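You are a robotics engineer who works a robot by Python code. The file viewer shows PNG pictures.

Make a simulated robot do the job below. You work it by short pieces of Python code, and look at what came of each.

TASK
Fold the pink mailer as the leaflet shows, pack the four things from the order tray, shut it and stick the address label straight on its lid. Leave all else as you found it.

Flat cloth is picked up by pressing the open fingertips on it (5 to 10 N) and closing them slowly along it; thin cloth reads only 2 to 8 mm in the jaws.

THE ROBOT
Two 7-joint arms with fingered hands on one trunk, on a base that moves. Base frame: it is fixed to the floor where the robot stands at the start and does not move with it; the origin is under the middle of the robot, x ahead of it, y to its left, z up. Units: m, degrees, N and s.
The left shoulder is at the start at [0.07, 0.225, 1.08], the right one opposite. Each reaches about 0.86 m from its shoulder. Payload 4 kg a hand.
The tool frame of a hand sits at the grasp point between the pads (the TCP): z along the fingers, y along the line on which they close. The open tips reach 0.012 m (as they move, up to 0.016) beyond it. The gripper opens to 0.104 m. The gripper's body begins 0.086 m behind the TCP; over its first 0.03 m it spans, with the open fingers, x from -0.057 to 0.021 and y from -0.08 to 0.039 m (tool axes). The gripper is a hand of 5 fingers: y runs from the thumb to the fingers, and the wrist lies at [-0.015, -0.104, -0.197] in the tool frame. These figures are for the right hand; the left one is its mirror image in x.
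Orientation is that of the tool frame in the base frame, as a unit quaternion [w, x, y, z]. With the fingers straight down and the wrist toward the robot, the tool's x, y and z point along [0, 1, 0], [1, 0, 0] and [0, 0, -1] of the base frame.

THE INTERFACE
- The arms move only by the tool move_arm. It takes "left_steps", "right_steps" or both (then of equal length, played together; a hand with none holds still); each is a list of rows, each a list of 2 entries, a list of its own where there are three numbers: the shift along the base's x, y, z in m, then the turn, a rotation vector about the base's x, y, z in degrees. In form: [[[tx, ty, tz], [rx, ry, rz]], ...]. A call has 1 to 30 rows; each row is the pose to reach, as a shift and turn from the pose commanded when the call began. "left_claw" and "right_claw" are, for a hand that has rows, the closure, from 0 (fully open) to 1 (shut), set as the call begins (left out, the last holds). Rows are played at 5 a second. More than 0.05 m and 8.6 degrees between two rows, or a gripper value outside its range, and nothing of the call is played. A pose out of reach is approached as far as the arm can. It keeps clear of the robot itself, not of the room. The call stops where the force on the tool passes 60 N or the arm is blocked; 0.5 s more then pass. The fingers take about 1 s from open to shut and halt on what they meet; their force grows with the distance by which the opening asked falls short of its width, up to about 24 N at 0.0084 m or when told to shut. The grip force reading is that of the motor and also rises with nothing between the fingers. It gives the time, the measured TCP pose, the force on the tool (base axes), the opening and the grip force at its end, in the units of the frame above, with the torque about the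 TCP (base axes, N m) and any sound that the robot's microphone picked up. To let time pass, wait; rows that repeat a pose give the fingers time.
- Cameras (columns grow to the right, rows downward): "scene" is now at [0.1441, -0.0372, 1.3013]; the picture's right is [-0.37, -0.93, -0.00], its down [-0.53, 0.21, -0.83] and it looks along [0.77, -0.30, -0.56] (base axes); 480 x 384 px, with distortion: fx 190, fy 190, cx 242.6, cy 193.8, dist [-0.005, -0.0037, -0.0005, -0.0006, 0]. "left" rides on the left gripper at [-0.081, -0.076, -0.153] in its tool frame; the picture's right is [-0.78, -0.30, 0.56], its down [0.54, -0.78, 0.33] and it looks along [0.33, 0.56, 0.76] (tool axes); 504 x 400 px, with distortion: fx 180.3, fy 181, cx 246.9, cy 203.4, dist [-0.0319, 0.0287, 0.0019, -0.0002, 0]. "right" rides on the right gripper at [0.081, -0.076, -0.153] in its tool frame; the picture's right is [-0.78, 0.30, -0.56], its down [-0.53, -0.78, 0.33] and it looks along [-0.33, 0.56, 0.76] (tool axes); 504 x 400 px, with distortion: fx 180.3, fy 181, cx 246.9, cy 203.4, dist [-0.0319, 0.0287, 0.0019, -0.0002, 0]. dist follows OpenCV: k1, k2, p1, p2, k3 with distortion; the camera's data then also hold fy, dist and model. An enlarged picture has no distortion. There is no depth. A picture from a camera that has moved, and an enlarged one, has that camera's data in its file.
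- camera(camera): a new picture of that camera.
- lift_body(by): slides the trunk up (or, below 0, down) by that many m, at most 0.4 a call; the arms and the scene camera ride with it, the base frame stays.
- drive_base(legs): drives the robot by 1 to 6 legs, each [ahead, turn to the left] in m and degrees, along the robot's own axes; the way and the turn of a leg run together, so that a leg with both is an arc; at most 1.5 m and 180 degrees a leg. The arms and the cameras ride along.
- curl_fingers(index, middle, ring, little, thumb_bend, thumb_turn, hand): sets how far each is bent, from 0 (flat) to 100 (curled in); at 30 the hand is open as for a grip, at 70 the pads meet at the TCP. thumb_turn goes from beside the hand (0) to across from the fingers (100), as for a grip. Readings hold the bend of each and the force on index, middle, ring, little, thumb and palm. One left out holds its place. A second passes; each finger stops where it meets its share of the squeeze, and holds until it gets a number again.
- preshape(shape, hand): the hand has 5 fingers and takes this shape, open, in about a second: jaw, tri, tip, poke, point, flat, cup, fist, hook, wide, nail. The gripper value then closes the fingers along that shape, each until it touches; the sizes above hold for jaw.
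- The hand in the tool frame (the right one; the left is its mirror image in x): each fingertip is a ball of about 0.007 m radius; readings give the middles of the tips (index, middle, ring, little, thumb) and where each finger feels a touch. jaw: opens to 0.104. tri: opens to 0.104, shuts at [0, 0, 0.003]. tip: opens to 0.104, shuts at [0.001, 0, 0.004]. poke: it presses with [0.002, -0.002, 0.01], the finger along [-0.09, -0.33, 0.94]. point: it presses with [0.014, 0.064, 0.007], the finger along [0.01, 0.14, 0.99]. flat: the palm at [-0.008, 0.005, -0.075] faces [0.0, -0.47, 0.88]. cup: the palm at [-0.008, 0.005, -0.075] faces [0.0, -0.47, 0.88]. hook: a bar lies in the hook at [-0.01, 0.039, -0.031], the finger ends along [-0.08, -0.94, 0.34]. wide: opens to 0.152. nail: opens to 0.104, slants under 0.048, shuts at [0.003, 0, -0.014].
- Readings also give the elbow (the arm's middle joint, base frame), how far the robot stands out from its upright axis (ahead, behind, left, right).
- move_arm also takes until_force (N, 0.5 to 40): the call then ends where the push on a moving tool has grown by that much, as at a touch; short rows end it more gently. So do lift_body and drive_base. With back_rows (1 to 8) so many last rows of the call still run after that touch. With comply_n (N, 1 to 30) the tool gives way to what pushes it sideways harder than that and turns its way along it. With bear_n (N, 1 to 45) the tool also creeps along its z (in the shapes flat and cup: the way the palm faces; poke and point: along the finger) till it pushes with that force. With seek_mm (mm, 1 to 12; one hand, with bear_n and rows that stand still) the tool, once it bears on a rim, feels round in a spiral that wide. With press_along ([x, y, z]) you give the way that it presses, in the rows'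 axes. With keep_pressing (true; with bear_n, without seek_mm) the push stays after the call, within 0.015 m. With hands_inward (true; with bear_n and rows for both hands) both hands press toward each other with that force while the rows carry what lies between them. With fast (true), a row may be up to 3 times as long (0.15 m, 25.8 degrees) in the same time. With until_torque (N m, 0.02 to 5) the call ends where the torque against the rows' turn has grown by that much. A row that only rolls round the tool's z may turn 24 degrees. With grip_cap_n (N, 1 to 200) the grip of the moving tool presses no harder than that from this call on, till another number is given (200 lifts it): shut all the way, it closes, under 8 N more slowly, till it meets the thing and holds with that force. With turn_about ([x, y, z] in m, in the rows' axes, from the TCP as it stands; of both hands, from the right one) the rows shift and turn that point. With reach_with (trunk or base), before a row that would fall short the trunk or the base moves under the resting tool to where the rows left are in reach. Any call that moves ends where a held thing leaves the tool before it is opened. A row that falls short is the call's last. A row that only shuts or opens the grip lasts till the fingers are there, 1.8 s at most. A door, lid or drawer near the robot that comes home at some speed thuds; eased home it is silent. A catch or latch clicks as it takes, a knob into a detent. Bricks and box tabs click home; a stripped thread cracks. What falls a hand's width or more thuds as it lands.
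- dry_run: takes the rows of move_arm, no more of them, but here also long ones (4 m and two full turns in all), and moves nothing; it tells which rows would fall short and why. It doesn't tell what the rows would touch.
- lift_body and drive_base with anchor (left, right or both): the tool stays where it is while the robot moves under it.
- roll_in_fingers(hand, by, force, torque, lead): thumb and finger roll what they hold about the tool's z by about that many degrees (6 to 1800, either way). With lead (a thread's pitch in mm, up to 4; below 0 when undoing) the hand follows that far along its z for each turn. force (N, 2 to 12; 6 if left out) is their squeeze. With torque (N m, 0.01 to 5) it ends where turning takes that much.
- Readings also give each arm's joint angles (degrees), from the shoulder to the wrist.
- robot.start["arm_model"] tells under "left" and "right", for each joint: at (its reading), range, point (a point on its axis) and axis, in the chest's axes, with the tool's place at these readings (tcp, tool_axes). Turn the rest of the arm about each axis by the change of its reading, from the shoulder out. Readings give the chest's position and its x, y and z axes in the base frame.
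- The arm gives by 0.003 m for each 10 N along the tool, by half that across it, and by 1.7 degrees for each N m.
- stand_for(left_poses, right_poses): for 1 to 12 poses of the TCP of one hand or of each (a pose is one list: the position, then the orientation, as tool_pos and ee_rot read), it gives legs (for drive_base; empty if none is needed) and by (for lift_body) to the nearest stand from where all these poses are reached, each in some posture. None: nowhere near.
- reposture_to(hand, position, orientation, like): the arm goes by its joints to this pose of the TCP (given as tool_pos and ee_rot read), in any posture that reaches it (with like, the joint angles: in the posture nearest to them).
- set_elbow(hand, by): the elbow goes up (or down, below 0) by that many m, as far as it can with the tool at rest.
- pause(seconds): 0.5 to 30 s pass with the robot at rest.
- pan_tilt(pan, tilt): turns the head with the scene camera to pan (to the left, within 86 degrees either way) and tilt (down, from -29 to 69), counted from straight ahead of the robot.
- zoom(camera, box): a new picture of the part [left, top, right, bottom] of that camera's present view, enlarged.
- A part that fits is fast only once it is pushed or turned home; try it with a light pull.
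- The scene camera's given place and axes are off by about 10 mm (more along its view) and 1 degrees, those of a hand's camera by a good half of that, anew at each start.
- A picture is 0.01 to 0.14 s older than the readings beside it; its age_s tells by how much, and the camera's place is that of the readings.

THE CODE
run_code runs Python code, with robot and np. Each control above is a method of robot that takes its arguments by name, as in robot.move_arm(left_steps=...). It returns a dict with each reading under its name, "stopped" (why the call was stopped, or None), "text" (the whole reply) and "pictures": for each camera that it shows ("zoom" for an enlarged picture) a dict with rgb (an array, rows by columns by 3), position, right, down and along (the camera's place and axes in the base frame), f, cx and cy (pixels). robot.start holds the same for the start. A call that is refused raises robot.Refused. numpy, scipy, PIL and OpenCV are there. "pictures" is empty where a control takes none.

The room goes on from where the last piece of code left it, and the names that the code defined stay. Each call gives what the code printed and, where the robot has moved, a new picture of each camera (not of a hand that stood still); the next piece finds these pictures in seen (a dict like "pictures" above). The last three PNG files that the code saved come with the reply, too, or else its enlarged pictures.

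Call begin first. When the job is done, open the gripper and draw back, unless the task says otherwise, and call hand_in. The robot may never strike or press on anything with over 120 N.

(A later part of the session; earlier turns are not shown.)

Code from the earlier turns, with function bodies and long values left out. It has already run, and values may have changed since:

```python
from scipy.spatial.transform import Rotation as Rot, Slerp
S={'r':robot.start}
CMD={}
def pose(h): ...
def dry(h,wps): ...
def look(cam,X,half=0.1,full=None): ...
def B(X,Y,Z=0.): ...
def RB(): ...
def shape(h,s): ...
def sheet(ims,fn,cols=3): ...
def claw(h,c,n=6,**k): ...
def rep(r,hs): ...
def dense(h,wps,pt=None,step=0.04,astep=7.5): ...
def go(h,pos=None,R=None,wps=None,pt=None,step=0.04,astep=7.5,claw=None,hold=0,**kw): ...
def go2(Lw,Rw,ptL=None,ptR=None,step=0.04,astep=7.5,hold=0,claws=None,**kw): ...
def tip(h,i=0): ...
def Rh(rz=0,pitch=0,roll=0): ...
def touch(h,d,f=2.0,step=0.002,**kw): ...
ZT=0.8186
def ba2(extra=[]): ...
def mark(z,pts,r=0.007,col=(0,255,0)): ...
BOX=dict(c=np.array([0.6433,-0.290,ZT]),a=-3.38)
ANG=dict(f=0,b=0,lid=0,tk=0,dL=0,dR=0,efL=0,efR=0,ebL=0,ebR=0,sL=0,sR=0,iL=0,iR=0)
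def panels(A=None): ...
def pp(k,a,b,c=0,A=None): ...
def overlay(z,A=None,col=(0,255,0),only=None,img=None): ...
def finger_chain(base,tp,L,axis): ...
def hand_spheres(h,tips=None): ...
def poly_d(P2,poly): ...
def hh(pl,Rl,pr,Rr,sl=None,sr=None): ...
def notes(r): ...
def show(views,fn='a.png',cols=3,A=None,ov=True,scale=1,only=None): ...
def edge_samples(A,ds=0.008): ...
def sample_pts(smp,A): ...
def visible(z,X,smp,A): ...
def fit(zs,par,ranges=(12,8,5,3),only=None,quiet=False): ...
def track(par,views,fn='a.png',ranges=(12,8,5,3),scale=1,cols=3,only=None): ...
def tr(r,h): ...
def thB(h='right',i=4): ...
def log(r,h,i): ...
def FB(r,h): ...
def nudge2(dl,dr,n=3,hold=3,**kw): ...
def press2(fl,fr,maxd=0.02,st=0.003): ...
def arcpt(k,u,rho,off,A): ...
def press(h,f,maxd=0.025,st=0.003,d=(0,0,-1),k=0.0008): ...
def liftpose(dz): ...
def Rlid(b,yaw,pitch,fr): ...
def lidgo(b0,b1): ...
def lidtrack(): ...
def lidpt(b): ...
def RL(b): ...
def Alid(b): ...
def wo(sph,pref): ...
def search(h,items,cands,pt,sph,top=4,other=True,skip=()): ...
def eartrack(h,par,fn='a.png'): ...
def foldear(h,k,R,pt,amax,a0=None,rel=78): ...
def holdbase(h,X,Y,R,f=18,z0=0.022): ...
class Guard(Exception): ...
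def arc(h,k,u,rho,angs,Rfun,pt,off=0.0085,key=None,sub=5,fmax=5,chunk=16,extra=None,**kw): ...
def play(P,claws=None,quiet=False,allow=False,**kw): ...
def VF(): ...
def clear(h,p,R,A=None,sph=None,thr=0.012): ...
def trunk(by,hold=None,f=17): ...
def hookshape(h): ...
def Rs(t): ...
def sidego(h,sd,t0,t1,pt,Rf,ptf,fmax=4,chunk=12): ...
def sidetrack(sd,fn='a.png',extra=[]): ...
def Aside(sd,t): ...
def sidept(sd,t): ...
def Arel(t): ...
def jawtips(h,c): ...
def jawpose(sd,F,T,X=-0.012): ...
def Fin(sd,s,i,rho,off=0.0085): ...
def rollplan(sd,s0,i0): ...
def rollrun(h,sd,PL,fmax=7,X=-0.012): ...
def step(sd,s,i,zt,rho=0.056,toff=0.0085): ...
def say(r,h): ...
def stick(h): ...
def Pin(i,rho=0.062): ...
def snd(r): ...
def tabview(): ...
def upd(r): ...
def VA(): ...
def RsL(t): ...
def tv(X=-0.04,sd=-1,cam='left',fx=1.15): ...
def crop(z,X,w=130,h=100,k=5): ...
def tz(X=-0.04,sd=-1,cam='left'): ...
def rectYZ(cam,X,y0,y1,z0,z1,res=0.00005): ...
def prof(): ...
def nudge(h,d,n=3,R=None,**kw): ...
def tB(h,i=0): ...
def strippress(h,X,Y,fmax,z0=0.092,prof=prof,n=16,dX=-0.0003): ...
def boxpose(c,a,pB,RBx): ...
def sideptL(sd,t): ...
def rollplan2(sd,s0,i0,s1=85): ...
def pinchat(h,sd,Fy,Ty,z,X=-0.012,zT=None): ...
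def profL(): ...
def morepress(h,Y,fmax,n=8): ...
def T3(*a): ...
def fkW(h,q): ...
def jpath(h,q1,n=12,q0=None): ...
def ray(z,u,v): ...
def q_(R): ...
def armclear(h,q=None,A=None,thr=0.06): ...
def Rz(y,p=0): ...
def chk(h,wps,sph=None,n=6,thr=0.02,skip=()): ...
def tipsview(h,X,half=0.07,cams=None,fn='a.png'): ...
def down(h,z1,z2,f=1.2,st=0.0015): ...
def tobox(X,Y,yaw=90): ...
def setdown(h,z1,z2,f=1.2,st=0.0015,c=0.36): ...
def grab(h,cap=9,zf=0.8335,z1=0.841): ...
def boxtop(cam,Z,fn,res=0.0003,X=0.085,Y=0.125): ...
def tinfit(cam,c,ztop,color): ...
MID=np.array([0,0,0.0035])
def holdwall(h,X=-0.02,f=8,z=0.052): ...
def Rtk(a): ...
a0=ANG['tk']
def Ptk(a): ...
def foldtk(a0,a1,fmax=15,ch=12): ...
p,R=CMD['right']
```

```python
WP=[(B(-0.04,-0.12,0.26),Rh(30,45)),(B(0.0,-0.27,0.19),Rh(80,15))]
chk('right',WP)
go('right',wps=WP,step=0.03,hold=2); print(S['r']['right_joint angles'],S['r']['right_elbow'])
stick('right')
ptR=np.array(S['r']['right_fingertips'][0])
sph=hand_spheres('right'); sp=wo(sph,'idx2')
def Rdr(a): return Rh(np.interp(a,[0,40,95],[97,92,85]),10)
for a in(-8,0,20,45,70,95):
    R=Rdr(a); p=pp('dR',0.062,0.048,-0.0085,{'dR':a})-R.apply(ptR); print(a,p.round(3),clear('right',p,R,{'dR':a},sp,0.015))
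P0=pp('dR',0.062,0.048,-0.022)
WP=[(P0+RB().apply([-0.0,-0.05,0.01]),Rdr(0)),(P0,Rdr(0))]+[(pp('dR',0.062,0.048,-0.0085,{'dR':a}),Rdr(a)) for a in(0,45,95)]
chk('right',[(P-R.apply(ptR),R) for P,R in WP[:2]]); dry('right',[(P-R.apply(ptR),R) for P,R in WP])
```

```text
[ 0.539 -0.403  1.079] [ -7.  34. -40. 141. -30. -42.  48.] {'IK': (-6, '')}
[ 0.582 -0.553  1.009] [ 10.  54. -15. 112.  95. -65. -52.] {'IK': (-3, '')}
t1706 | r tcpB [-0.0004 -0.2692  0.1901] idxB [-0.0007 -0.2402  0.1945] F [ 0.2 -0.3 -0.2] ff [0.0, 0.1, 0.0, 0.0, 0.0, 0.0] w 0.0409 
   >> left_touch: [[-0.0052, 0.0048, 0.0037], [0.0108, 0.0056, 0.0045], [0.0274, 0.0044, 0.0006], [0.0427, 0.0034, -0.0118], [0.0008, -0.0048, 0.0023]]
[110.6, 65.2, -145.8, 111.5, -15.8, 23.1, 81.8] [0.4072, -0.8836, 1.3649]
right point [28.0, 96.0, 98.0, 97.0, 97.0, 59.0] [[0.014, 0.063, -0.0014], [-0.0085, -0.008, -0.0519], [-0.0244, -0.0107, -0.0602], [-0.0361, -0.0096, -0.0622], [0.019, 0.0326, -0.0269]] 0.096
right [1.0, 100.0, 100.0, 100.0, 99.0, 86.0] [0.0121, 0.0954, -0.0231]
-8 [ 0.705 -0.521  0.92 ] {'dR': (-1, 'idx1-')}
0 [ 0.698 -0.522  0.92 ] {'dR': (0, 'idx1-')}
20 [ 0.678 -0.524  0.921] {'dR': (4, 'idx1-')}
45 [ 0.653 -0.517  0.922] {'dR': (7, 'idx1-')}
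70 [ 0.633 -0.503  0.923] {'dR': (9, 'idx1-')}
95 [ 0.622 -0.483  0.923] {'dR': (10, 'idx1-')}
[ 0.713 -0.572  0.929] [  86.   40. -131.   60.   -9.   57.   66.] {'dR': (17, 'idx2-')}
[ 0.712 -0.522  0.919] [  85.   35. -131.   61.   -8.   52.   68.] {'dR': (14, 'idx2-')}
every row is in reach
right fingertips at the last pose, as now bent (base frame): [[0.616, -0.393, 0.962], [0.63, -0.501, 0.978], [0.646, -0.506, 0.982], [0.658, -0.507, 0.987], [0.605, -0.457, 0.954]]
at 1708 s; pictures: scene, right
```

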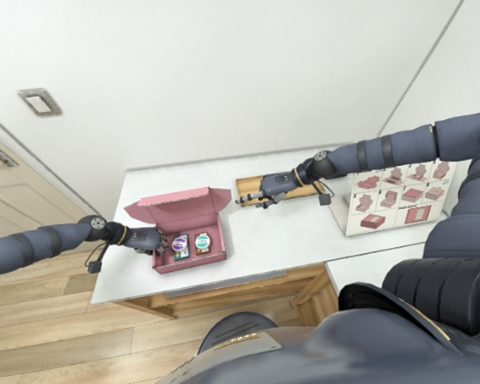

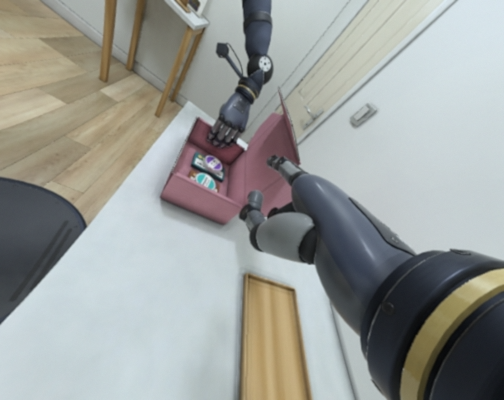

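```python
r=upd(robot.set_elbow(hand='right',by=-0.12)); notes(r); print(r['right_joint angles'],r['right_elbow'])
WP=[(B(0.02,-0.215,0.16),Rh(88,10)),(P0+RB().apply([-0.0,-0.055,0.01]),Rdr(0)),(P0,Rdr(0))]
go('right',wps=WP,pt=ptR,step=0.025,hold=3); print(S['r']['right_joint angles'],armclear('right'))
ptR=np.array(S['r']['right_fingertips'][0]); ANG['dR']=-4
go('right',pp('dR',0.062,0.048,-0.0085),Rdr(0),pt=ptR,step=0.004,hold=2,quiet=True)
arc('right','dR',0.062,0.048,[48],Rdr,ptR,fmax=4,chunk=13)
ANG['dR']=38; sv=dict(ANG)
zs=track(['x','y','a','b','lid','dR','tk'],[('scene',B(0.04,-0.03,0.14),0.26),('right',B(0.06,-0.11,0.13),0.14),('left',B(0.06,-0.08,0.14),0.16)],fn='a.png')
```

```text
>> left_touch: [[-0.005, 0.0049, 0.003], [0.0108, 0.0051, 0.0038], [0.0275, 0.0042, -0.0003], [0.0435, 0.0035, -0.0117], [0.0007, -0.0052, 0.0019]]
[44.8, 72.9, -65.3, 111.7, -63.7, 40.0, 119.2] [0.3502, -0.9055, 1.2468]
t1713 | r tcpB [ 0.1311 -0.2416  0.1013] idxB [ 0.1083 -0.153   0.141 ] F [ 0.   0.1 -0.2] ff [0.0, 0.0, 0.0, 0.0, 0.0, 0.0] w 0.0507 
   >> left_touch: [[-0.0052, 0.0052, 0.0029], [0.0119, 0.0041, 0.0038], [0.0272, 0.0043, 0.0003], [0.0425, 0.0034, -0.0122], [0.0005, -0.0053, 0.0017]]
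[55.2, 39.3, -67.7, 61.0, -64.1, 67.0, 92.8] {}
dR 9:i0.5 22:i1.9 35:- 48:i2.4 | other [-0.8 -1.5  8.6]
fit n=697 med=1.02px {'x': 572.4, 'y': -284.9, 'a': -1.0, 'b': 92.7, 'lid': 6.4, 'dR': 9.8, 'tk': 28.4}
at 1722 s; pictures: scene, right, a.png
```

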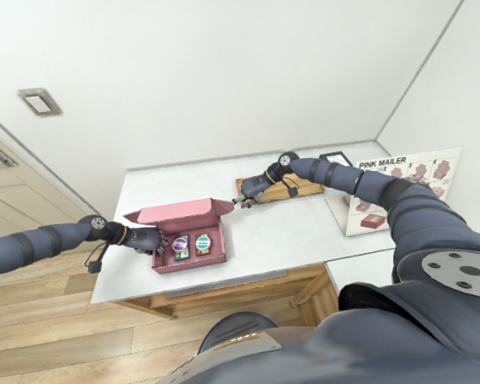

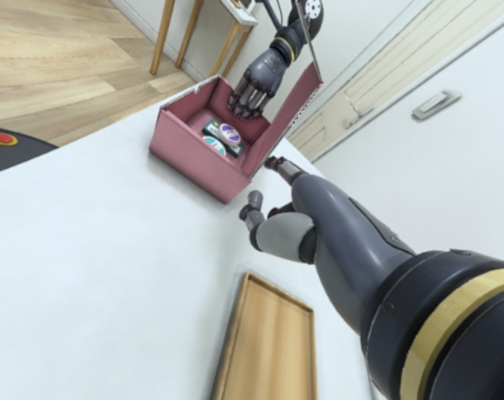

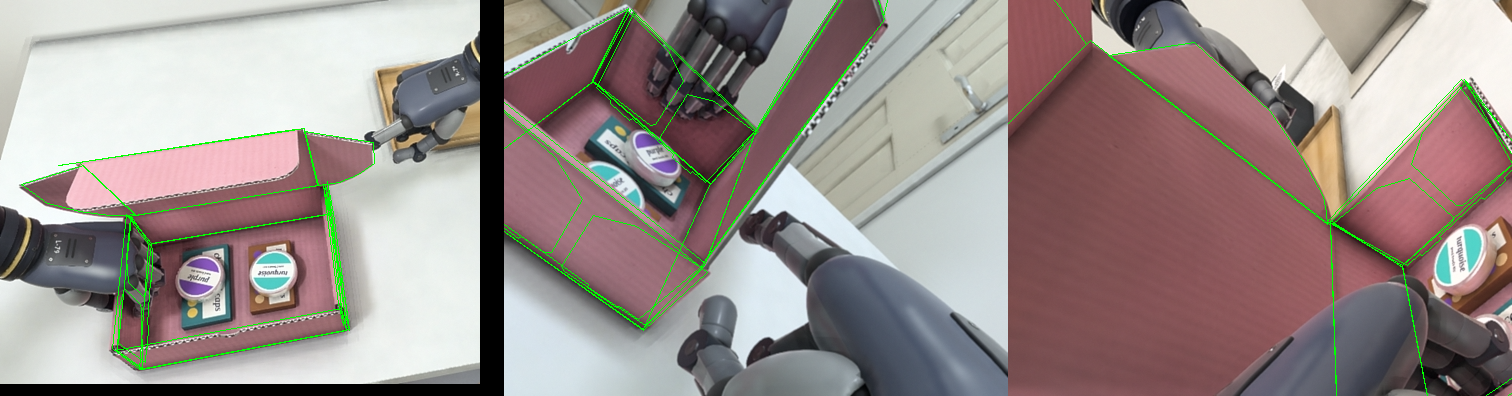

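```python
print(S['r']['right_fingertips'][0],tB('right'))
nudge('right',[0.05,-0.015,0],n=6,quiet=True)
nudge('right',[-0.0,-0.06,0.02],quiet=True)
ANG.update(tk=64,dR=0,lid=0,b=89)
shape('right','jaw'); claw('right',0.6)
zs=track(['x','y','a','b','lid','dR','tk'],[('scene',B(0.04,-0.03,0.14),0.26),('right',B(0.06,-0.11,0.13),0.16),('left',B(0.06,-0.08,0.14),0.16)],fn='a.png')
def Rdf(h,a,dip=20):
    """pinch on a dust flap from its free edge; a = heading of the hand counted like the flap's fold"""
    sg=1 if h=='left' else -1; t=np.radians(a); d=np.radians(dip)
    zt=np.array([np.sin(t)*np.cos(d),-sg*np.cos(t)*np.cos(d),-np.sin(d)]); yt=np.array([np.cos(t),sg*np.sin(t),0])
    return RB()*Rot.from_matrix(np.stack([np.cross(yt,zt),yt,zt],1))
spr=hand_spheres('right',jawtips('right',1.0)); spn=wo(wo(wo(wo(spr,'idx2'),'mid2'),'th2'),'rng2')
def RdR(a): return Rdf('right',np.interp(a,[0,100],[5,85]),10)
def PdR(a): return pp('dR',0.10,0.05,0,{'dR':a})
for a in(0,25,50,75,100):
    R=RdR(a); p=PdR(a)-R.apply(MID); print(a,p.round(3),clear('right',p,R,{'dR':a},spn,0.015),hh(*pose('left'),p,R,None,spr))
WP=[(PdR(0)+RdR(0).apply([0,0,-0.06]),RdR(0))]+[(PdR(a),RdR(a)) for a in(0,25,50,75,100)]
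chk('right',WP,sph=spn,thr=0.0); dry('right',WP)
```

```text
[0.0139, 0.0916, -0.0204] [ 0.0646 -0.1441  0.1401]
right jaw [30.0, 37.0, 34.0, 42.0, 32.0, 97.0] [[0.0062, 0.0613, 0.0007], [-0.0105, 0.0496, 0.0043], [-0.0271, 0.0538, 0.0024], [-0.0447, 0.0469, -0.0142], [0.001, -0.055, 0.003]] 0.091
right claw 0.6 w 0.0418 [54.0, 54.0, 54.0, 54.0, 54.0, 100.0] [0.006, 0.0274, 0.0033] [-0.0003, -0.0293, 0.0031] [0.0, 0.0, 0.0, 0.1, 0.1, 0.0] [1.1, 0.6, -1.0]
   >> left_touch: [[-0.0042, 0.0052, 0.0031], [0.0119, 0.0043, 0.0045], [0.0276, 0.0034, -0.001], [0.0435, 0.0038, -0.0124], [-0.0001, -0.0054, 0.0018]]
fit n=783 med=0.95px {'x': 571.4, 'y': -283.4, 'a': -1.0, 'b': 92.4, 'lid': -0.5, 'dR': 3.3, 'tk': 65.2}
0 [ 0.64  -0.445  0.999] {'dR': (1, 'lit2-')} (233, 'palm', 'th2')
25 [ 0.617 -0.439  0.998] {'dR': (3, 'lit2-')} (223, 'palm', 'th2')
50 [ 0.599 -0.425  0.997] {'dR': (4, 'lit2-')} (206, 'palm', 'th2')
75 [ 0.589 -0.405  0.997] {'dR': (6, 'lit2-')} (180, 'mid0', 'th1')
100 [ 0.588 -0.382  0.997] {'dR': (5, 'th1+')} (125, 'palm', 'cuff')
[ 0.634 -0.5    1.008] [ -1.  53. -31. 106.  -4.   8. 131.] {}
[ 0.64  -0.441  0.998] [  5.  45. -37. 105.  -7.   2. 129.] {}
[ 0.619 -0.436  0.997] [-15.  22. -20. 115. -22. -14. 122.] {'dR': (-9, 'idx1-')}
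[ 0.602 -0.423  0.997] [-27. -10. -13. 116. -54. -13. 123.] {'dR': (-6, 'mid1+')}
[ 0.592 -0.403  0.996] [ -27.  -20.  -23.  108. -105.  -36.  165.] {}
[ 0.592 -0.382  0.996] [ -12.  -20.  -36.   92. -104.  -75.  169.] {}
every row is in reach
right fingertips at the last pose, as now bent (base frame): [[0.599, -0.408, 1.001], [0.596, -0.408, 0.985], [0.589, -0.41, 0.969], [0.575, -0.413, 0.956], [0.593, -0.351, 0.996]]
at 1728 s; pictures: scene, right, a.png
```

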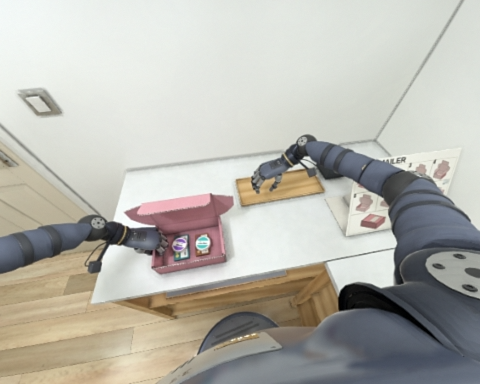

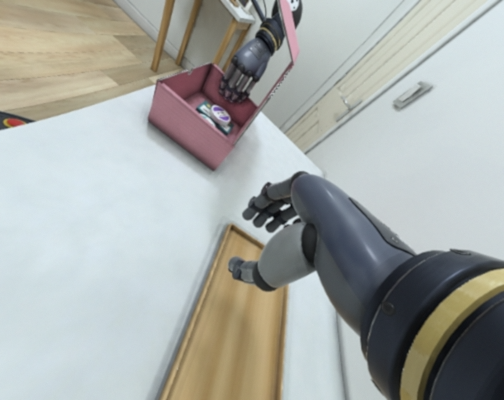

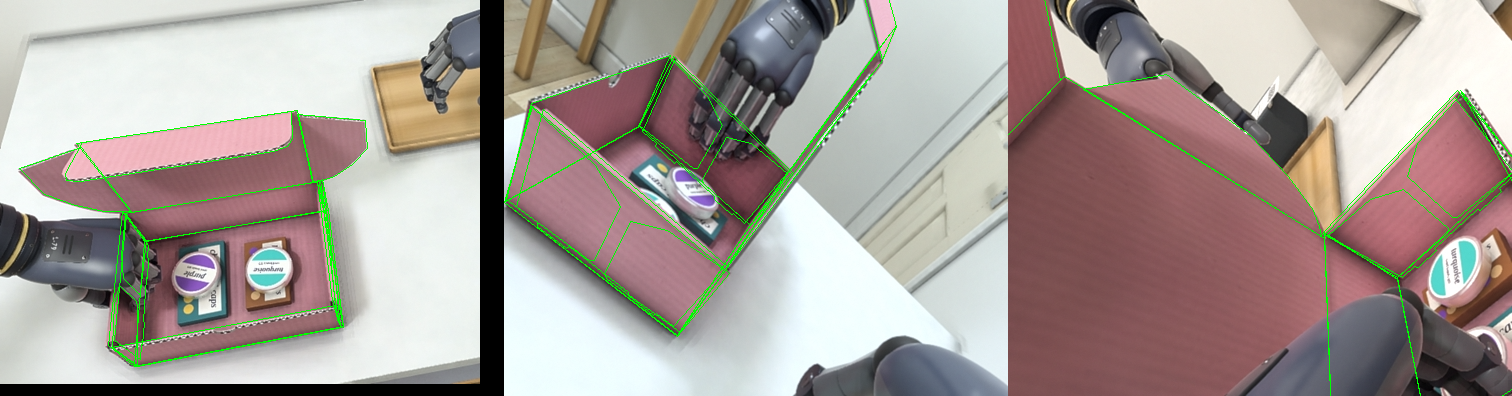

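```python
def RdR(a): return Rdf('right',np.interp(a,[0,95],[6,70]),15)
a0=ANG['dR']; pre=PdR(a0)+RdR(0).apply([0,0,-0.06])
WP=[(pre+RB().apply([0.02,-0.03,0.02]),Rot.from_rotvec((RdR(0)*CMD['right'][1].inv()).as_rotvec()*0.6)*CMD['right'][1]),(pre,RdR(0))]
chk('right',WP); dry('right',WP+[(PdR(a),RdR(a)) for a in(0,25,50,75,95)])
go('right',wps=WP,step=0.02,hold=2); print(S['r']['right_joint angles'],S['r']['right_elbow'],armclear('right'))
go('right',PdR(a0),RdR(0),pt=MID,step=0.012,hold=3)
z=look('right',PdR(a0),0.08); sheet([z['rgb'],look('scene',PdR(a0),0.1)['rgb']],'a.png',2)
```

```text
[ 0.649 -0.529  1.033] [ 32.  65. -54.  97. -29.  32. 134.] {}
[ 0.63  -0.499  1.013] [  0.  56. -33. 111. -10.   1. 136.] {}
every row is in reach
right fingertips at the last pose, as now bent (base frame): [[0.606, -0.409, 1.001], [0.602, -0.411, 0.985], [0.594, -0.414, 0.97], [0.58, -0.421, 0.957], [0.585, -0.356, 0.995]]
t1732 | r tcpB [ 0.0636 -0.2132  0.1955] idxB [ 0.0914 -0.2114  0.2003] F [-0.1 -0.  -0.1] ff [0.0, 0.0, 0.1, 0.1, 0.0, 0.0] w 0.0418 
   >> left_touch: [[-0.0044, 0.0041, 0.0026], [0.0108, 0.0048, 0.0043], [0.0279, 0.0038, 0.0007], [0.0438, 0.0039, -0.0122], [0.0002, -0.0047, 0.0024]]
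[0.6, 56.3, -33.1, 110.7, -6.8, 1.0, 133.7] [0.2786, -0.8773, 1.1296] {}
t1734 | r tcpB [ 0.0672 -0.1597  0.1792] idxB [ 0.0949 -0.1579  0.184 ] F [ 0.1  0.  -0.2] ff [0.0, 0.0, 0.1, 0.0, 0.1, 0.0] w 0.0418 
   >> left_touch: [[-0.0052, 0.0057, 0.0036], [0.0112, 0.0044, 0.0038], [0.0287, 0.0044, -0.0004], [0.0427, 0.0039, -0.0122], [0.0, -0.0057, 0.0023]]
at 1734 s; pictures: scene, right, a.png
```

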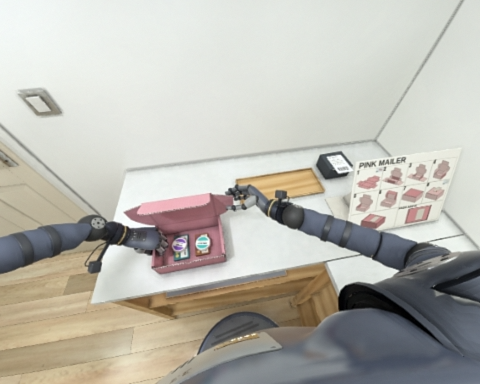

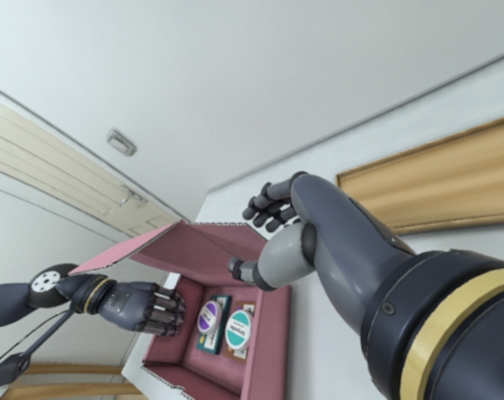

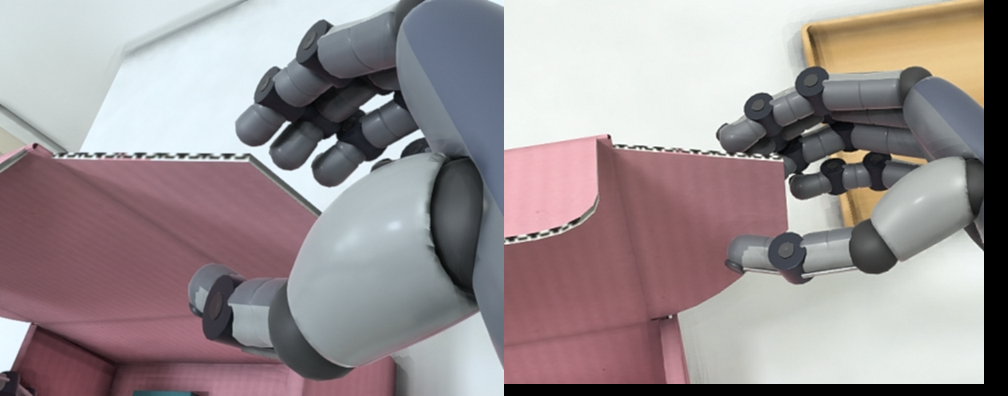

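```python
claw('right',0.88,n=4,grip_cap_n=200); claw('right',1.0,n=5)
def foldd(h,Pf,Rf,key,a0,a1,fmax=9,ch=12):
    oh='left' if h=='right' else 'right'
    ts=np.linspace(a0,a1,int(np.ceil(abs(a1-a0)/ch))+1)
    for a,b in zip(ts[:-1],ts[1:]):
        r=go(h,wps=[(Pf(t),Rf(t)) for t in np.linspace(a,b,5)[1:]],pt=MID,hold=3,quiet=True); F=FB(r,h); ANG[key]=b
        print(round(b),F.round(1),r[h+'_finger forces'],'other',FB(r,oh).round(1))
        if np.linalg.norm(F)>fmax: raise Guard('force')
ANG.update(b=90,lid=-3)
go('right',PdR(a0),RdR(0),pt=MID,step=0.003,hold=2,quiet=True)
foldd('right',PdR,RdR,'dR',a0,52)
print(S['r']['right_joint angles'])
ANG.update(lid=2,dR=42)
zs=track(['x','y','a','b','lid','dR'],[('scene',B(0.04,-0.03,0.14),0.26),('right',B(0.06,-0.1,0.13),0.14),('left',B(0.06,-0.08,0.14),0.16)],fn='a.png')
```

```text
right claw 0.88 w 0.0128 [66.0, 65.0, 65.0, 65.0, 65.0, 100.0] [0.0063, 0.013, 0.0034] [0.0007, -0.0137, 0.0028] [0.0, 0.0, 0.0, 0.0, 0.1, 0.0] [0.9, 0.2, 0.4]
   >> left_touch: [[-0.0052, 0.0053, 0.0037], [0.0114, 0.0041, 0.0044], [0.0277, 0.004, 0.0002], [0.0428, 0.004, -0.0117], [0.0001, -0.0053, 0.0028]]
right claw 1.0 w 0.0001 [71.0, 70.0, 70.0, 71.0, 69.0, 100.0] [0.0039, 0.0053, 0.0037] [0.0006, -0.007, 0.0017] [10.7, 7.3, 3.5, 0.1, 20.4, 0.0] [1.4, 1.0, 0.6]
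   >> left_touch: [[-0.0041, 0.0049, 0.0029], [0.0108, 0.0038, 0.0034], [0.0276, 0.0038, -0.0003], [0.0435, 0.0043, -0.0127], [-0.0001, -0.0046, 0.0014]]
   >> right_touch: [[0.0031, 0.0003, 0.0022], [-0.0113, 0.0018, 0.0043], [-0.0267, 0.0006, 0.0004], -, [0.0004, -0.0015, 0.002]]
13 [ 0.6  0.8 -0.3] [10.7, 7.3, 3.5, 0.1, 20.9, 0.1] other [-0.6 -1.4  8.4]
23 [ 0.9 -0.6 -0.1] [10.3, 8.6, 3.8, 0.0, 21.1, 0.0] other [-0.4 -0.7  8.6]
33 [ 1.1 -2.4  0.5] [10.1, 8.8, 4.3, 0.0, 20.9, 0.0] other [-0.2  0.1  8.1]
42 [ 0.6 -2.6  0.5] [10.3, 8.8, 4.1, 0.0, 20.6, 0.0] other [-0.8  0.7  8.5]
52 [ 0.8 -3.4  0.4] [11.1, 10.1, 3.2, 0.0, 22.1, 0.0] other [-0.9  1.6  8.4]
[-17.9, 10.4, -24.9, 119.7, -49.1, -32.6, 131.9]
fit n=545 med=1.38px {'x': 572.9, 'y': -282.2, 'a': -0.0, 'b': 92.4, 'lid': -3.5, 'dR': 50.3}
at 1748 s; pictures: scene, right, a.png
```

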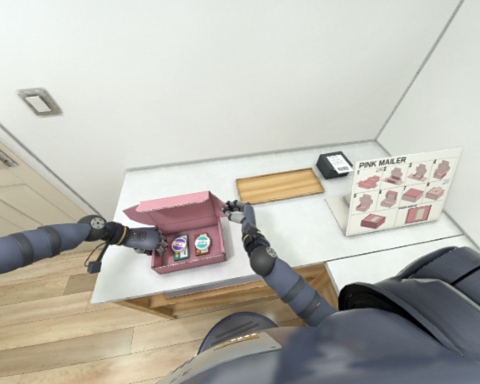

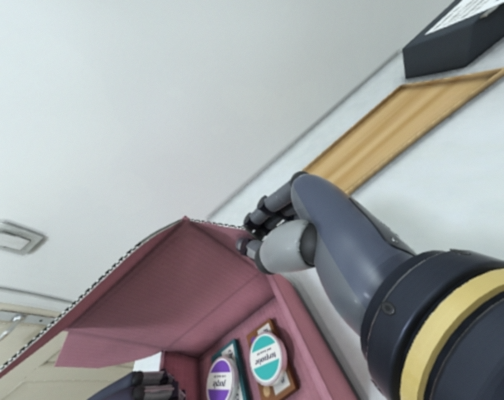

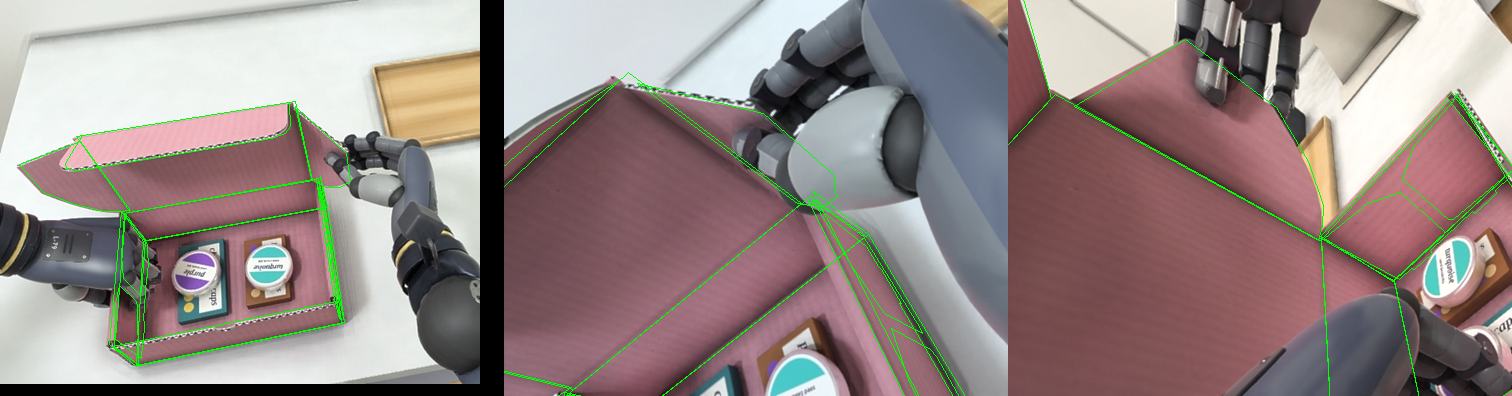

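```python
print(S['r']['right_elbow'],armclear('right'))
ANG.update(b=92,lid=-5)
foldd('right',PdR,RdR,'dR',52,98)
print(S['r']['right_joint angles'],S['r']['right_elbow'],armclear('right'))
ANG.update(dR=93)
zs=track(['x','y','a','b','lid','dR'],[('scene',B(0.04,-0.03,0.14),0.26),('right',B(0.06,-0.1,0.13),0.14),('left',B(0.06,-0.08,0.14),0.16)],fn='a.png')
```

```text
[0.1459, -0.6742, 1.0077] {}
64 [ 0.6 -2.9  0.1] [10.0, 8.9, 3.5, 0.0, 19.8, 0.0] other [-0.3  2.7  8.5]
75 [ 0.5 -2.8 -0.4] [11.7, 7.3, 3.2, 0.0, 19.5, 0.0] other [-0.2  2.3  8.6]
86 [ 0.1 -3.2  0.2] [14.4, 7.1, 2.0, 0.0, 20.8, 0.1] other [-0.2  3.   8.2]
98 [ 0.4 -3.8  0.2] [14.8, 7.1, 2.2, 0.0, 20.4, 0.0] other [-0.4  4.5  8.3]
[-6.8, -1.0, -46.0, 105.6, -79.7, -74.2, 154.8] [0.1963, -0.5983, 0.9939] {}
fit n=310 med=0.99px {'x': 577.4, 'y': -275.4, 'a': 1.9, 'b': 94.6, 'lid': -5.1, 'dR': 92.7}
at 1755 s; pictures: scene, right, a.png
```

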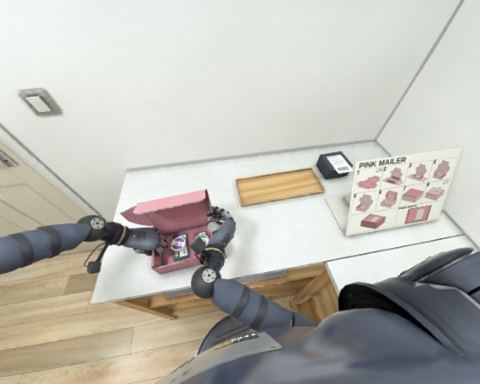

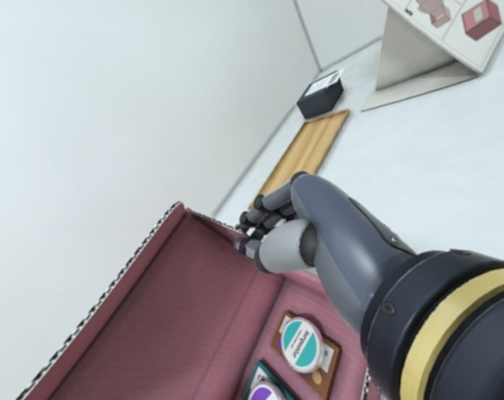

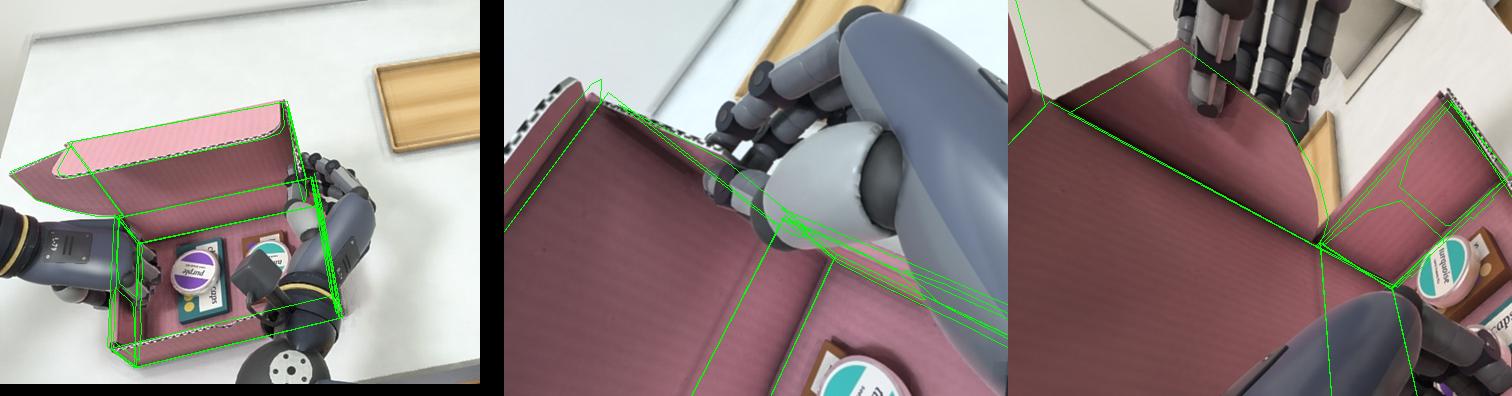

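```python
BOX['c']=np.array([0.5729,-0.2822,ZT]); BOX['a']=0.0; ANG.update(b=92,lid=-5)
foldd('right',PdR,RdR,'dR',98,60,ch=14)
claw('right',0.6,n=5)
p,R=CMD['right']; go('right',p+R.apply([0,0,-0.05]),R,step=0.012,hold=2,quiet=True)
ANG.update(dR=58)
zs=track(['x','y','a','b','lid','dR','tk'],[('scene',B(0.04,0,0.14),0.26),('right',B(0.06,-0.06,0.13),0.18),('left',B(0.06,-0.08,0.14),0.16)],fn='a.png')
print(S['r']['right_joint angles'],S['r']['left_joint angles'])
```

```text
85 [ 1.  -1.5 -1.4] [13.0, 6.5, 2.8, 0.0, 20.5, 0.0] other [-0.1  2.9  8.3]
73 [ 1.  -0.8 -1.6] [12.4, 6.5, 3.3, 0.0, 21.2, 0.0] other [0.2 2.4 8.4]
60 [ 1.   0.7 -2.2] [11.8, 6.1, 3.4, 0.0, 21.0, 0.1] other [-1.3  1.5  8.1]
right claw 0.6 w 0.0417 [54.0, 54.0, 54.0, 54.0, 54.0, 100.0] [0.0065, 0.0268, 0.0038] [0.0008, -0.028, 0.0027] [0.1, 0.1, 0.1, 0.1, 0.1, 0.0] [0.0, 0.6, -0.3]
   >> left_touch: [[-0.0048, 0.0054, 0.0028], [0.0105, 0.0035, 0.0043], [0.0269, 0.0037, 0.0009], [0.0433, 0.0029, -0.0116], [0.0003, -0.0052, 0.0021]]
fit n=663 med=0.90px {'x': 575.9, 'y': -279.9, 'a': 1.1, 'b': 90.8, 'lid': 0.1, 'dR': 59.2, 'tk': 62.7}
[-15.1, 27.5, -40.0, 126.6, -59.6, -53.0, 152.7] [77.4, 43.1, -119.5, 85.6, -48.2, 38.1, 91.3]
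at 1764 s; pictures: scene, right, a.png
```

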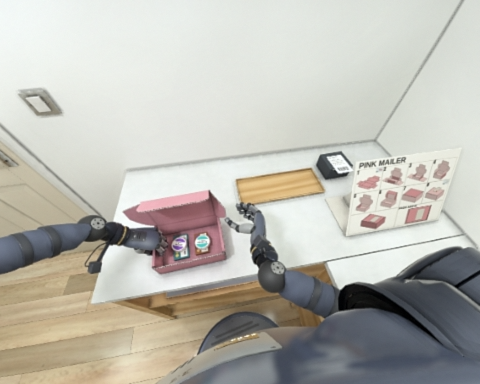

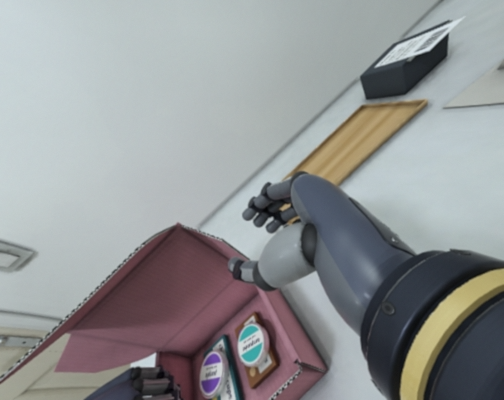

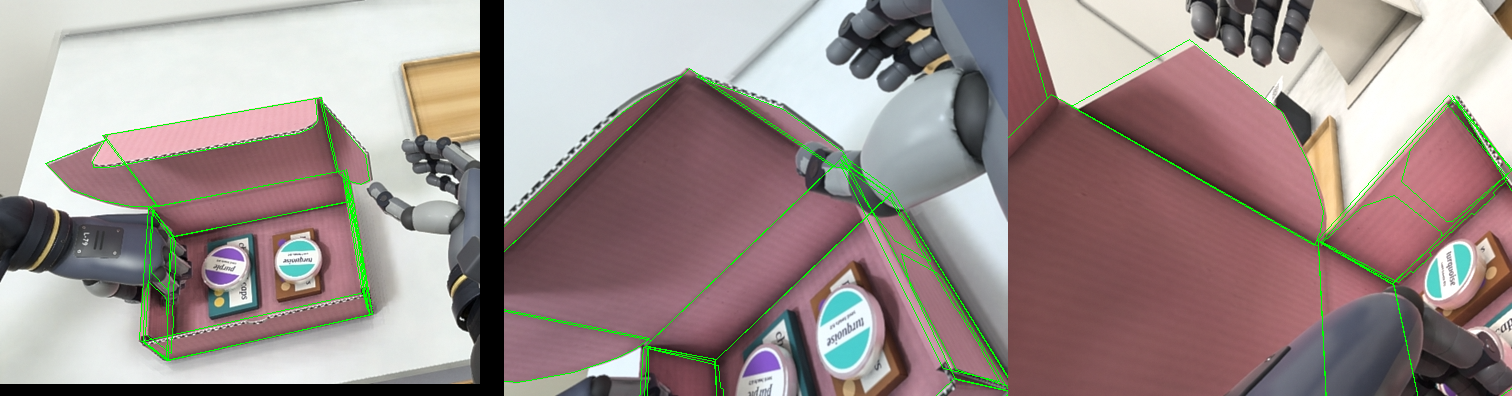

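```python
Rr=Rh(90,0); sp=hand_spheres('right',jawtips('right',0.65))
WPr=[(B(-0.045,-0.20,0.19),Rot.from_rotvec((Rr*CMD['right'][1].inv()).as_rotvec()*0.5)*CMD['right'][1]),(B(-0.06,-0.15,0.14),Rr),(B(-0.048,-0.1165,0.125),Rr),(B(-0.048,-0.1165,0.052),Rr)]
chk('right',WPr,sph=sp); dry('right',WPr)
def RdL(a): return Rdf('left',np.interp(a,[0,95],[6,70]),15)
def PdL(a): return pp('dL',0.10,0.05,0,{'dL':a})
pre=PdL(0)+RdL(0).apply([0,0,-0.06]); Rl=CMD['left'][1]
WPl=[(B(-0.02,0.1165,0.125),Rl),(B(-0.01,0.19,0.16),Rot.from_rotvec((RdL(0)*Rl.inv()).as_rotvec()*0.3)*Rl),(pre+RB().apply([0,0.02,0]),RdL(0)),(pre,RdL(0))]
chk('left',WPl,sph=hand_spheres('left',jawtips('left',0.6))); dry('left',WPl+[(PdL(a),RdL(a)) for a in(0,25,50,75,98)])
```

```text
[ 0.535 -0.481  1.009] [  7.  71. -51. 128. -48.  -9. 133.] {}
[ 0.519 -0.431  0.959] [  92.   44. -127.  118.  -99.   22.  169.] {'dR': (13, 'lit0+')}
[ 0.53  -0.397  0.944] [  80.   41. -113.  113. -102.   30.  169.] {}
[ 0.53  -0.397  0.871] [  72.   37. -116.  103. -106.   23.  165.] {'dR': (5, 'palm+'), 'f': (15, 'idx0+'), 'efR': (17, 'idx2+'), 'sR': (15, 'th2-'), 'iR': (14, 'idx2-')}
every row is in reach
right fingertips at the last pose, as now bent (base frame): [[0.523, -0.37, 0.866], [0.54, -0.369, 0.866], [0.557, -0.368, 0.87], [0.572, -0.366, 0.882], [0.53, -0.426, 0.867]]
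[ 0.554 -0.164  0.944] [  88.   48. -121.   95.  -50.   41.   99.] {'efL': (17, 'th2-'), 'sL': (17, 'th2-'), 'iL': (17, 'idx2-'), 'tk': (15, 'palm+')}
[ 0.562 -0.09   0.979] [  80.   58. -112.   80.  -24.   57.   98.] {'tk': (18, 'palm+'), 'dL': (17, 'lit0+')}
[ 0.641 -0.044  1.014] [  63.   62. -103.   73.   24.   45.  127.] {'dL': (13, 'rng0+')}
[ 0.641 -0.064  1.014] [  63.   62. -102.   76.   25.   41.  125.] {}
every row is in reach
left fingertips at the last pose, as now bent (base frame): [[0.607, -0.174, 0.997], [0.604, -0.173, 0.981], [0.597, -0.17, 0.967], [0.581, -0.166, 0.955], [0.599, -0.19, 0.993]]
at 1764 s; pictures: scene
```

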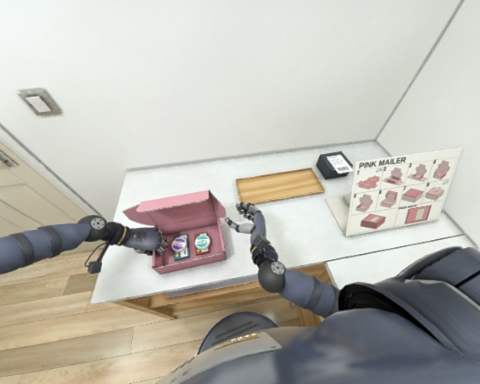

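```python
WPr=[(B(-0.02,-0.23,0.18),CMD['right'][1]),(B(0.0,-0.26,0.17),Rh(10,35)),(B(-0.02,-0.25,0.15),Rh(45,10)),(B(-0.06,-0.17,0.135),Rr),(B(-0.052,-0.1165,0.125),Rr)]
chk('right',WPr,sph=sp); dry('right',WPr)
```

```text
[ 0.56  -0.51   0.999] [-23.  37. -34. 128. -62. -49. 164.] {}
[ 0.581 -0.54   0.989] [ -0.  57. -49. 134. -39. -59.  84.] {}
[ 0.561 -0.53   0.969] [ 32.  71. -66. 129.  31. -35.  35.] {}
[ 0.519 -0.451  0.954] [ 53.  54. -80. 118.  76. -48. -25.] {'dR': (17, 'lit0-')}
[ 0.526 -0.397  0.944] [ 53.  44. -81. 113.  71. -50. -19.] {}
every row is in reach
right fingertips at the last pose, as now bent (base frame): [[0.519, -0.37, 0.939], [0.536, -0.369, 0.939], [0.553, -0.368, 0.943], [0.568, -0.366, 0.955], [0.526, -0.426, 0.94]]
at 1764 s; pictures: scene
```

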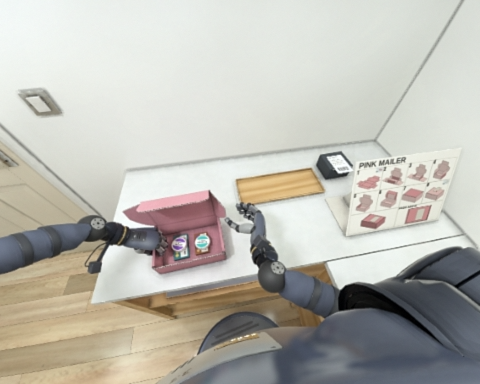

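```python
go('right',wps=WPr,claw=0.65,step=0.03,hold=2); print(S['r']['right_joint angles'])
nudge('left',[0,0,0.004],quiet=True); claw('left',0.62,n=5)
go('left',wps=[(B(-0.03,0.1165,0.125),Rh(-90,0)),(B(-0.03,0.19,0.16),Rot.from_rotvec((RdL(0)*Rl.inv()).as_rotvec()*0.3)*Rl),(B(0.0,0.25,0.19),RdL(0))],step=0.02,hold=2)
zs=track(['x','y','a','b','lid','dL'],[('scene',B(0.04,0,0.14),0.26),('right',B(0.0,0.0,0.06),0.18),('left',B(0.04,0.1,0.12),0.18)],fn=None)
holdwall('right',X=-0.052)
zs=track(['x','y','a','b','lid','dL'],[('scene',B(0.04,0,0.14),0.26),('right',B(0.0,0.0,0.06),0.18),('left',B(0.04,0.1,0.12),0.18)],fn=None)
a0=ANG['dL']; pre=PdL(a0)+RdL(0).apply([0,0,-0.06])
go('left',wps=[(pre+RB().apply([0,0.02,0]),RdL(0)),(pre,RdL(0))],step=0.02,quiet=True)
go('left',PdL(a0),RdL(0),pt=MID,step=0.012,hold=3); print(S['r']['left_joint angles'])
z=look('left',PdL(a0),0.08); sheet([z['rgb'],look('scene',PdL(a0),0.1)['rgb']],'a.png',2)
```

```text
t1770 | r tcpB [-0.0531 -0.1163  0.1239] idxB [-0.0592 -0.0917  0.1196] F [ 0.2 -0.6  0.4] ff [0.0, 0.0, 0.1, 0.1, 0.1, 0.0] w 0.0362 
   >> left_touch: [[-0.0062, 0.0051, 0.003], [0.0123, 0.0036, 0.0032], [0.0273, 0.005, 0.0005], [0.0437, 0.0035, -0.0115], [-0.0001, -0.0049, 0.0019]]
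[54.4, 43.9, -81.8, 113.7, 70.8, -49.1, -18.4]
left claw 0.62 w 0.0383 [55.0, 55.0, 55.0, 55.0, 56.0, 100.0] [-0.0061, 0.025, 0.0033] [-0.0005, -0.027, 0.0039] [0.1, 0.0, 0.0, 0.0, 0.0, 0.0] [-0.5, -0.1, -0.1]
t1779 | l tcpB [0.0016 0.2487 0.1903] idxB [0.0269 0.2465 0.1953] F [0.2 0.4 0.1] ff [0.0, 0.1, 0.1, 0.0, 0.0, 0.0] w 0.0383 
fit n=758 med=1.39px {'x': 575.7, 'y': -282.6, 'a': 1.2, 'b': 92.3, 'lid': -1.9, 'dL': -0.5}
right claw 0.86 w 0.0128 [66.0, 66.0, 66.0, 68.0, 66.0, 100.0] [0.0059, 0.012, 0.0035] [0.0001, -0.0108, 0.0022] [0.5, 0.1, 0.3, 0.0, 0.1, 0.0] [0.0, 0.4, -0.1]
   >> right_touch: [[0.0063, 0.0056, 0.004], -, [-0.0266, 0.0057, -0.0004], -, -]
right claw 0.93 w 0.0091 [67.0, 67.0, 67.0, 68.0, 67.0, 100.0] [0.0049, 0.0107, 0.0041] [-0.0002, -0.0091, 0.0012] [4.7, 2.4, 1.4, 0.0, 7.9, 0.0] [-0.2, 0.0, 0.2]
   >> right_touch: [[0.0055, 0.0055, 0.0035], [-0.0112, 0.0069, 0.004], [-0.0277, 0.0056, -0.0001], -, [0.0, -0.0034, 0.0021]]
right claw 1.0 w 0.0075 [68.0, 68.0, 68.0, 69.0, 68.0, 100.0] [0.0061, 0.0101, 0.0042] [0.0001, -0.0081, 0.0018] [11.2, 5.6, 2.5, 1.3, 20.3, 0.0] [0.4, 0.7, -0.5]
   >> right_touch: [[0.006, 0.0057, 0.0032], [-0.0111, 0.0059, 0.0028], [-0.0279, 0.0061, 0.0004], [-0.0418, 0.0064, -0.013], [0.0003, -0.0036, 0.0029]]
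t1788 | r tcpB [-0.052  -0.1163  0.0506] idxB [-0.0581 -0.1062  0.0464] F [-0.9 -3.  10.5] ff [11.6, 6.1, 2.0, 1.3, 23.6, 0.1] w 0.0074 
   >> right_touch: [[0.006, 0.0058, 0.0034], [-0.0104, 0.0053, 0.0034], [-0.0271, 0.0061, -0.0003], [-0.0433, 0.0059, -0.0123], [0.0012, -0.0041, 0.0016]]
fit n=751 med=1.02px {'x': 575.5, 'y': -284.2, 'a': 1.2, 'b': 91.6, 'lid': -0.9, 'dL': -0.5}
t1792 | l tcpB [0.074  0.1591 0.1806] idxB [0.0994 0.1569 0.1857] F [ 0.2 -0.3 -0.2] ff [0.0, 0.1, 0.1, 0.1, 0.0, 0.1] w 0.0383 
   >> right_touch: [[0.0064, 0.0059, 0.0032], [-0.0111, 0.0056, 0.0025], [-0.0261, 0.0055, -0.0003], [-0.0422, 0.0059, -0.0122], [0.0014, -0.0044, 0.0023]]
[58.5, 58.7, -98.0, 81.4, 28.4, 33.2, 118.8]
at 1792 s; pictures: scene, right, left, a.png
```

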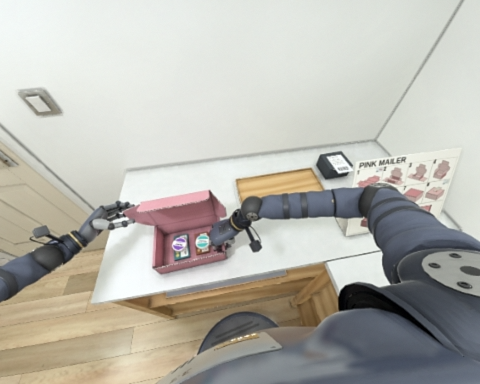

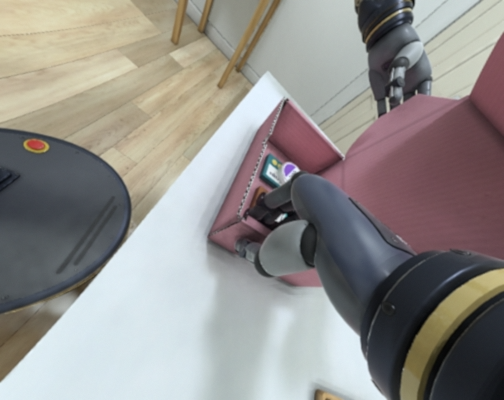

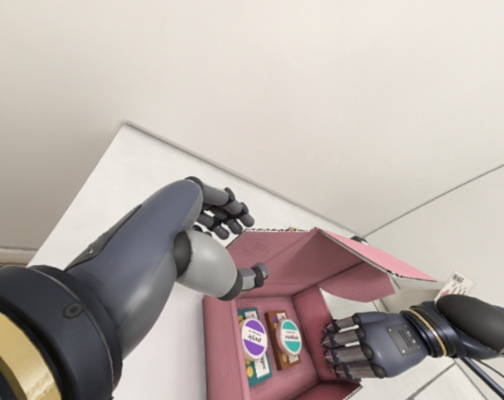

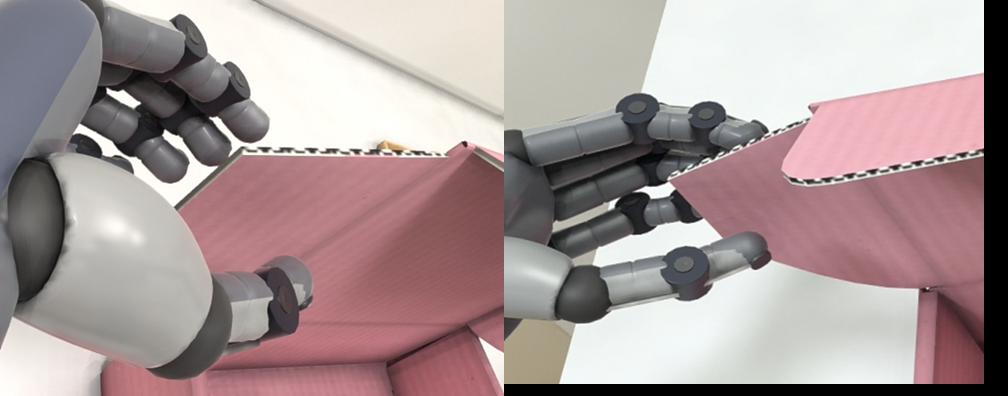

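```python
claw('left',0.88,n=4,grip_cap_n=200); claw('left',1.0,n=5)
ANG.update(b=91.5,lid=-4.5)
go('left',PdL(a0),RdL(0),pt=MID,step=0.003,hold=2,quiet=True)
dry('left',[(PdL(a)-RdL(a).apply(MID),RdL(a)) for a in(25,50,75,98)])
foldd('left',PdL,RdL,'dL',a0,98)
print(S['r']['left_joint angles'],S['r']['left_elbow'],armclear('left'))
svB=dict(c=BOX['c'].copy(),a=BOX['a']); ANG['dL']=92
zs=track(['x','y','a','b','lid','dL'],[('scene',B(0.04,0.03,0.14),0.26),('left',B(0.06,0.1,0.13),0.14),('right',B(0.06,0.08,0.14),0.16)],fn='a.png')
```

```text
left claw 0.88 w 0.0135 [65.0, 65.0, 65.0, 65.0, 64.0, 100.0] [-0.0056, 0.0128, 0.0036] [0.0005, -0.0134, 0.0036] [0.1, 0.0, 0.0, 0.1, 0.0, 0.1] [-0.7, 0.3, 0.8]
   >> right_touch: [[0.0043, 0.0059, 0.0026], [-0.0106, 0.0067, 0.003], [-0.0274, 0.0062, -0.0002], [-0.0431, 0.0059, -0.0125], [0.0011, -0.004, 0.0021]]
left claw 1.0 w 0.0003 [71.0, 71.0, 71.0, 72.0, 70.0, 100.0] [-0.0089, 0.0044, 0.0023] [0.0001, -0.0078, 0.0031] [12.3, 6.8, 3.9, 0.0, 22.7, 0.1] [0.2, 0.1, 1.4]
   >> left_touch: [[-0.0099, 0.0001, 0.0033], [0.0123, 0.0002, 0.0043], [0.0289, -0.0005, -0.0001], -, [-0.0002, -0.0027, 0.0029]]
   >> right_touch: [[0.0042, 0.0067, 0.0023], [-0.0113, 0.0062, 0.0036], [-0.0279, 0.0066, 0.0001], [-0.0431, 0.0066, -0.0132], [0.0003, -0.004, 0.0023]]
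every row is in reach
left fingertips at the last pose, as now bent (base frame): [[0.609, -0.179, 1.004], [0.604, -0.178, 0.988], [0.596, -0.176, 0.974], [0.581, -0.173, 0.962], [0.602, -0.19, 1.0]]
10 [ 1.3 -0.8  1.9] [11.3, 7.5, 4.0, 0.2, 22.0, 0.0] other [-0.2 -0.6 10. ]
21 [ 1.1  1.8 -0.2] [11.8, 7.1, 4.7, 0.1, 22.0, 0.0] other [-0.2 -1.8 10. ]
32 [1.4 2.4 0.2] [11.9, 7.3, 5.2, 0.1, 22.0, 0.1] other [-0.3 -1.9  9.9]
43 [ 1.1  3.1 -0.4] [12.6, 7.5, 4.8, 0.0, 22.3, 0.0] other [-1.  -2.6 10.5]
54 [1.2 3.  0. ] [12.8, 7.4, 4.8, 0.1, 22.1, 0.0] other [-0.9 -2.5 10.6]
65 [1.4 3.2 0.2] [13.8, 7.2, 3.2, 0.0, 20.7, 0.0] other [-0.8 -3.  10.5]
76 [1.8 3.7 0.2] [11.8, 9.5, 3.4, 0.0, 21.1, 0.0] other [-0.1 -3.4 10.6]
87 [1.6 3.5 0. ] [14.0, 7.9, 2.7, 0.0, 21.3, 0.0] other [-0.8 -4.4 10.6]
98 [1.8 4.3 0.5] [15.0, 8.6, 2.3, 0.1, 21.7, 0.0] other [-1.2 -5.  10.9]
[8.8, 36.4, -56.5, 117.4, 129.3, 72.6, -13.6] [0.1906, 0.0209, 1.0549] {}
fit n=387 med=1.04px {'x': 583.7, 'y': -286.2, 'a': -2.9, 'b': 88.8, 'lid': 7.1, 'dL': 91.9}
at 1812 s; pictures: scene, left, a.png
```

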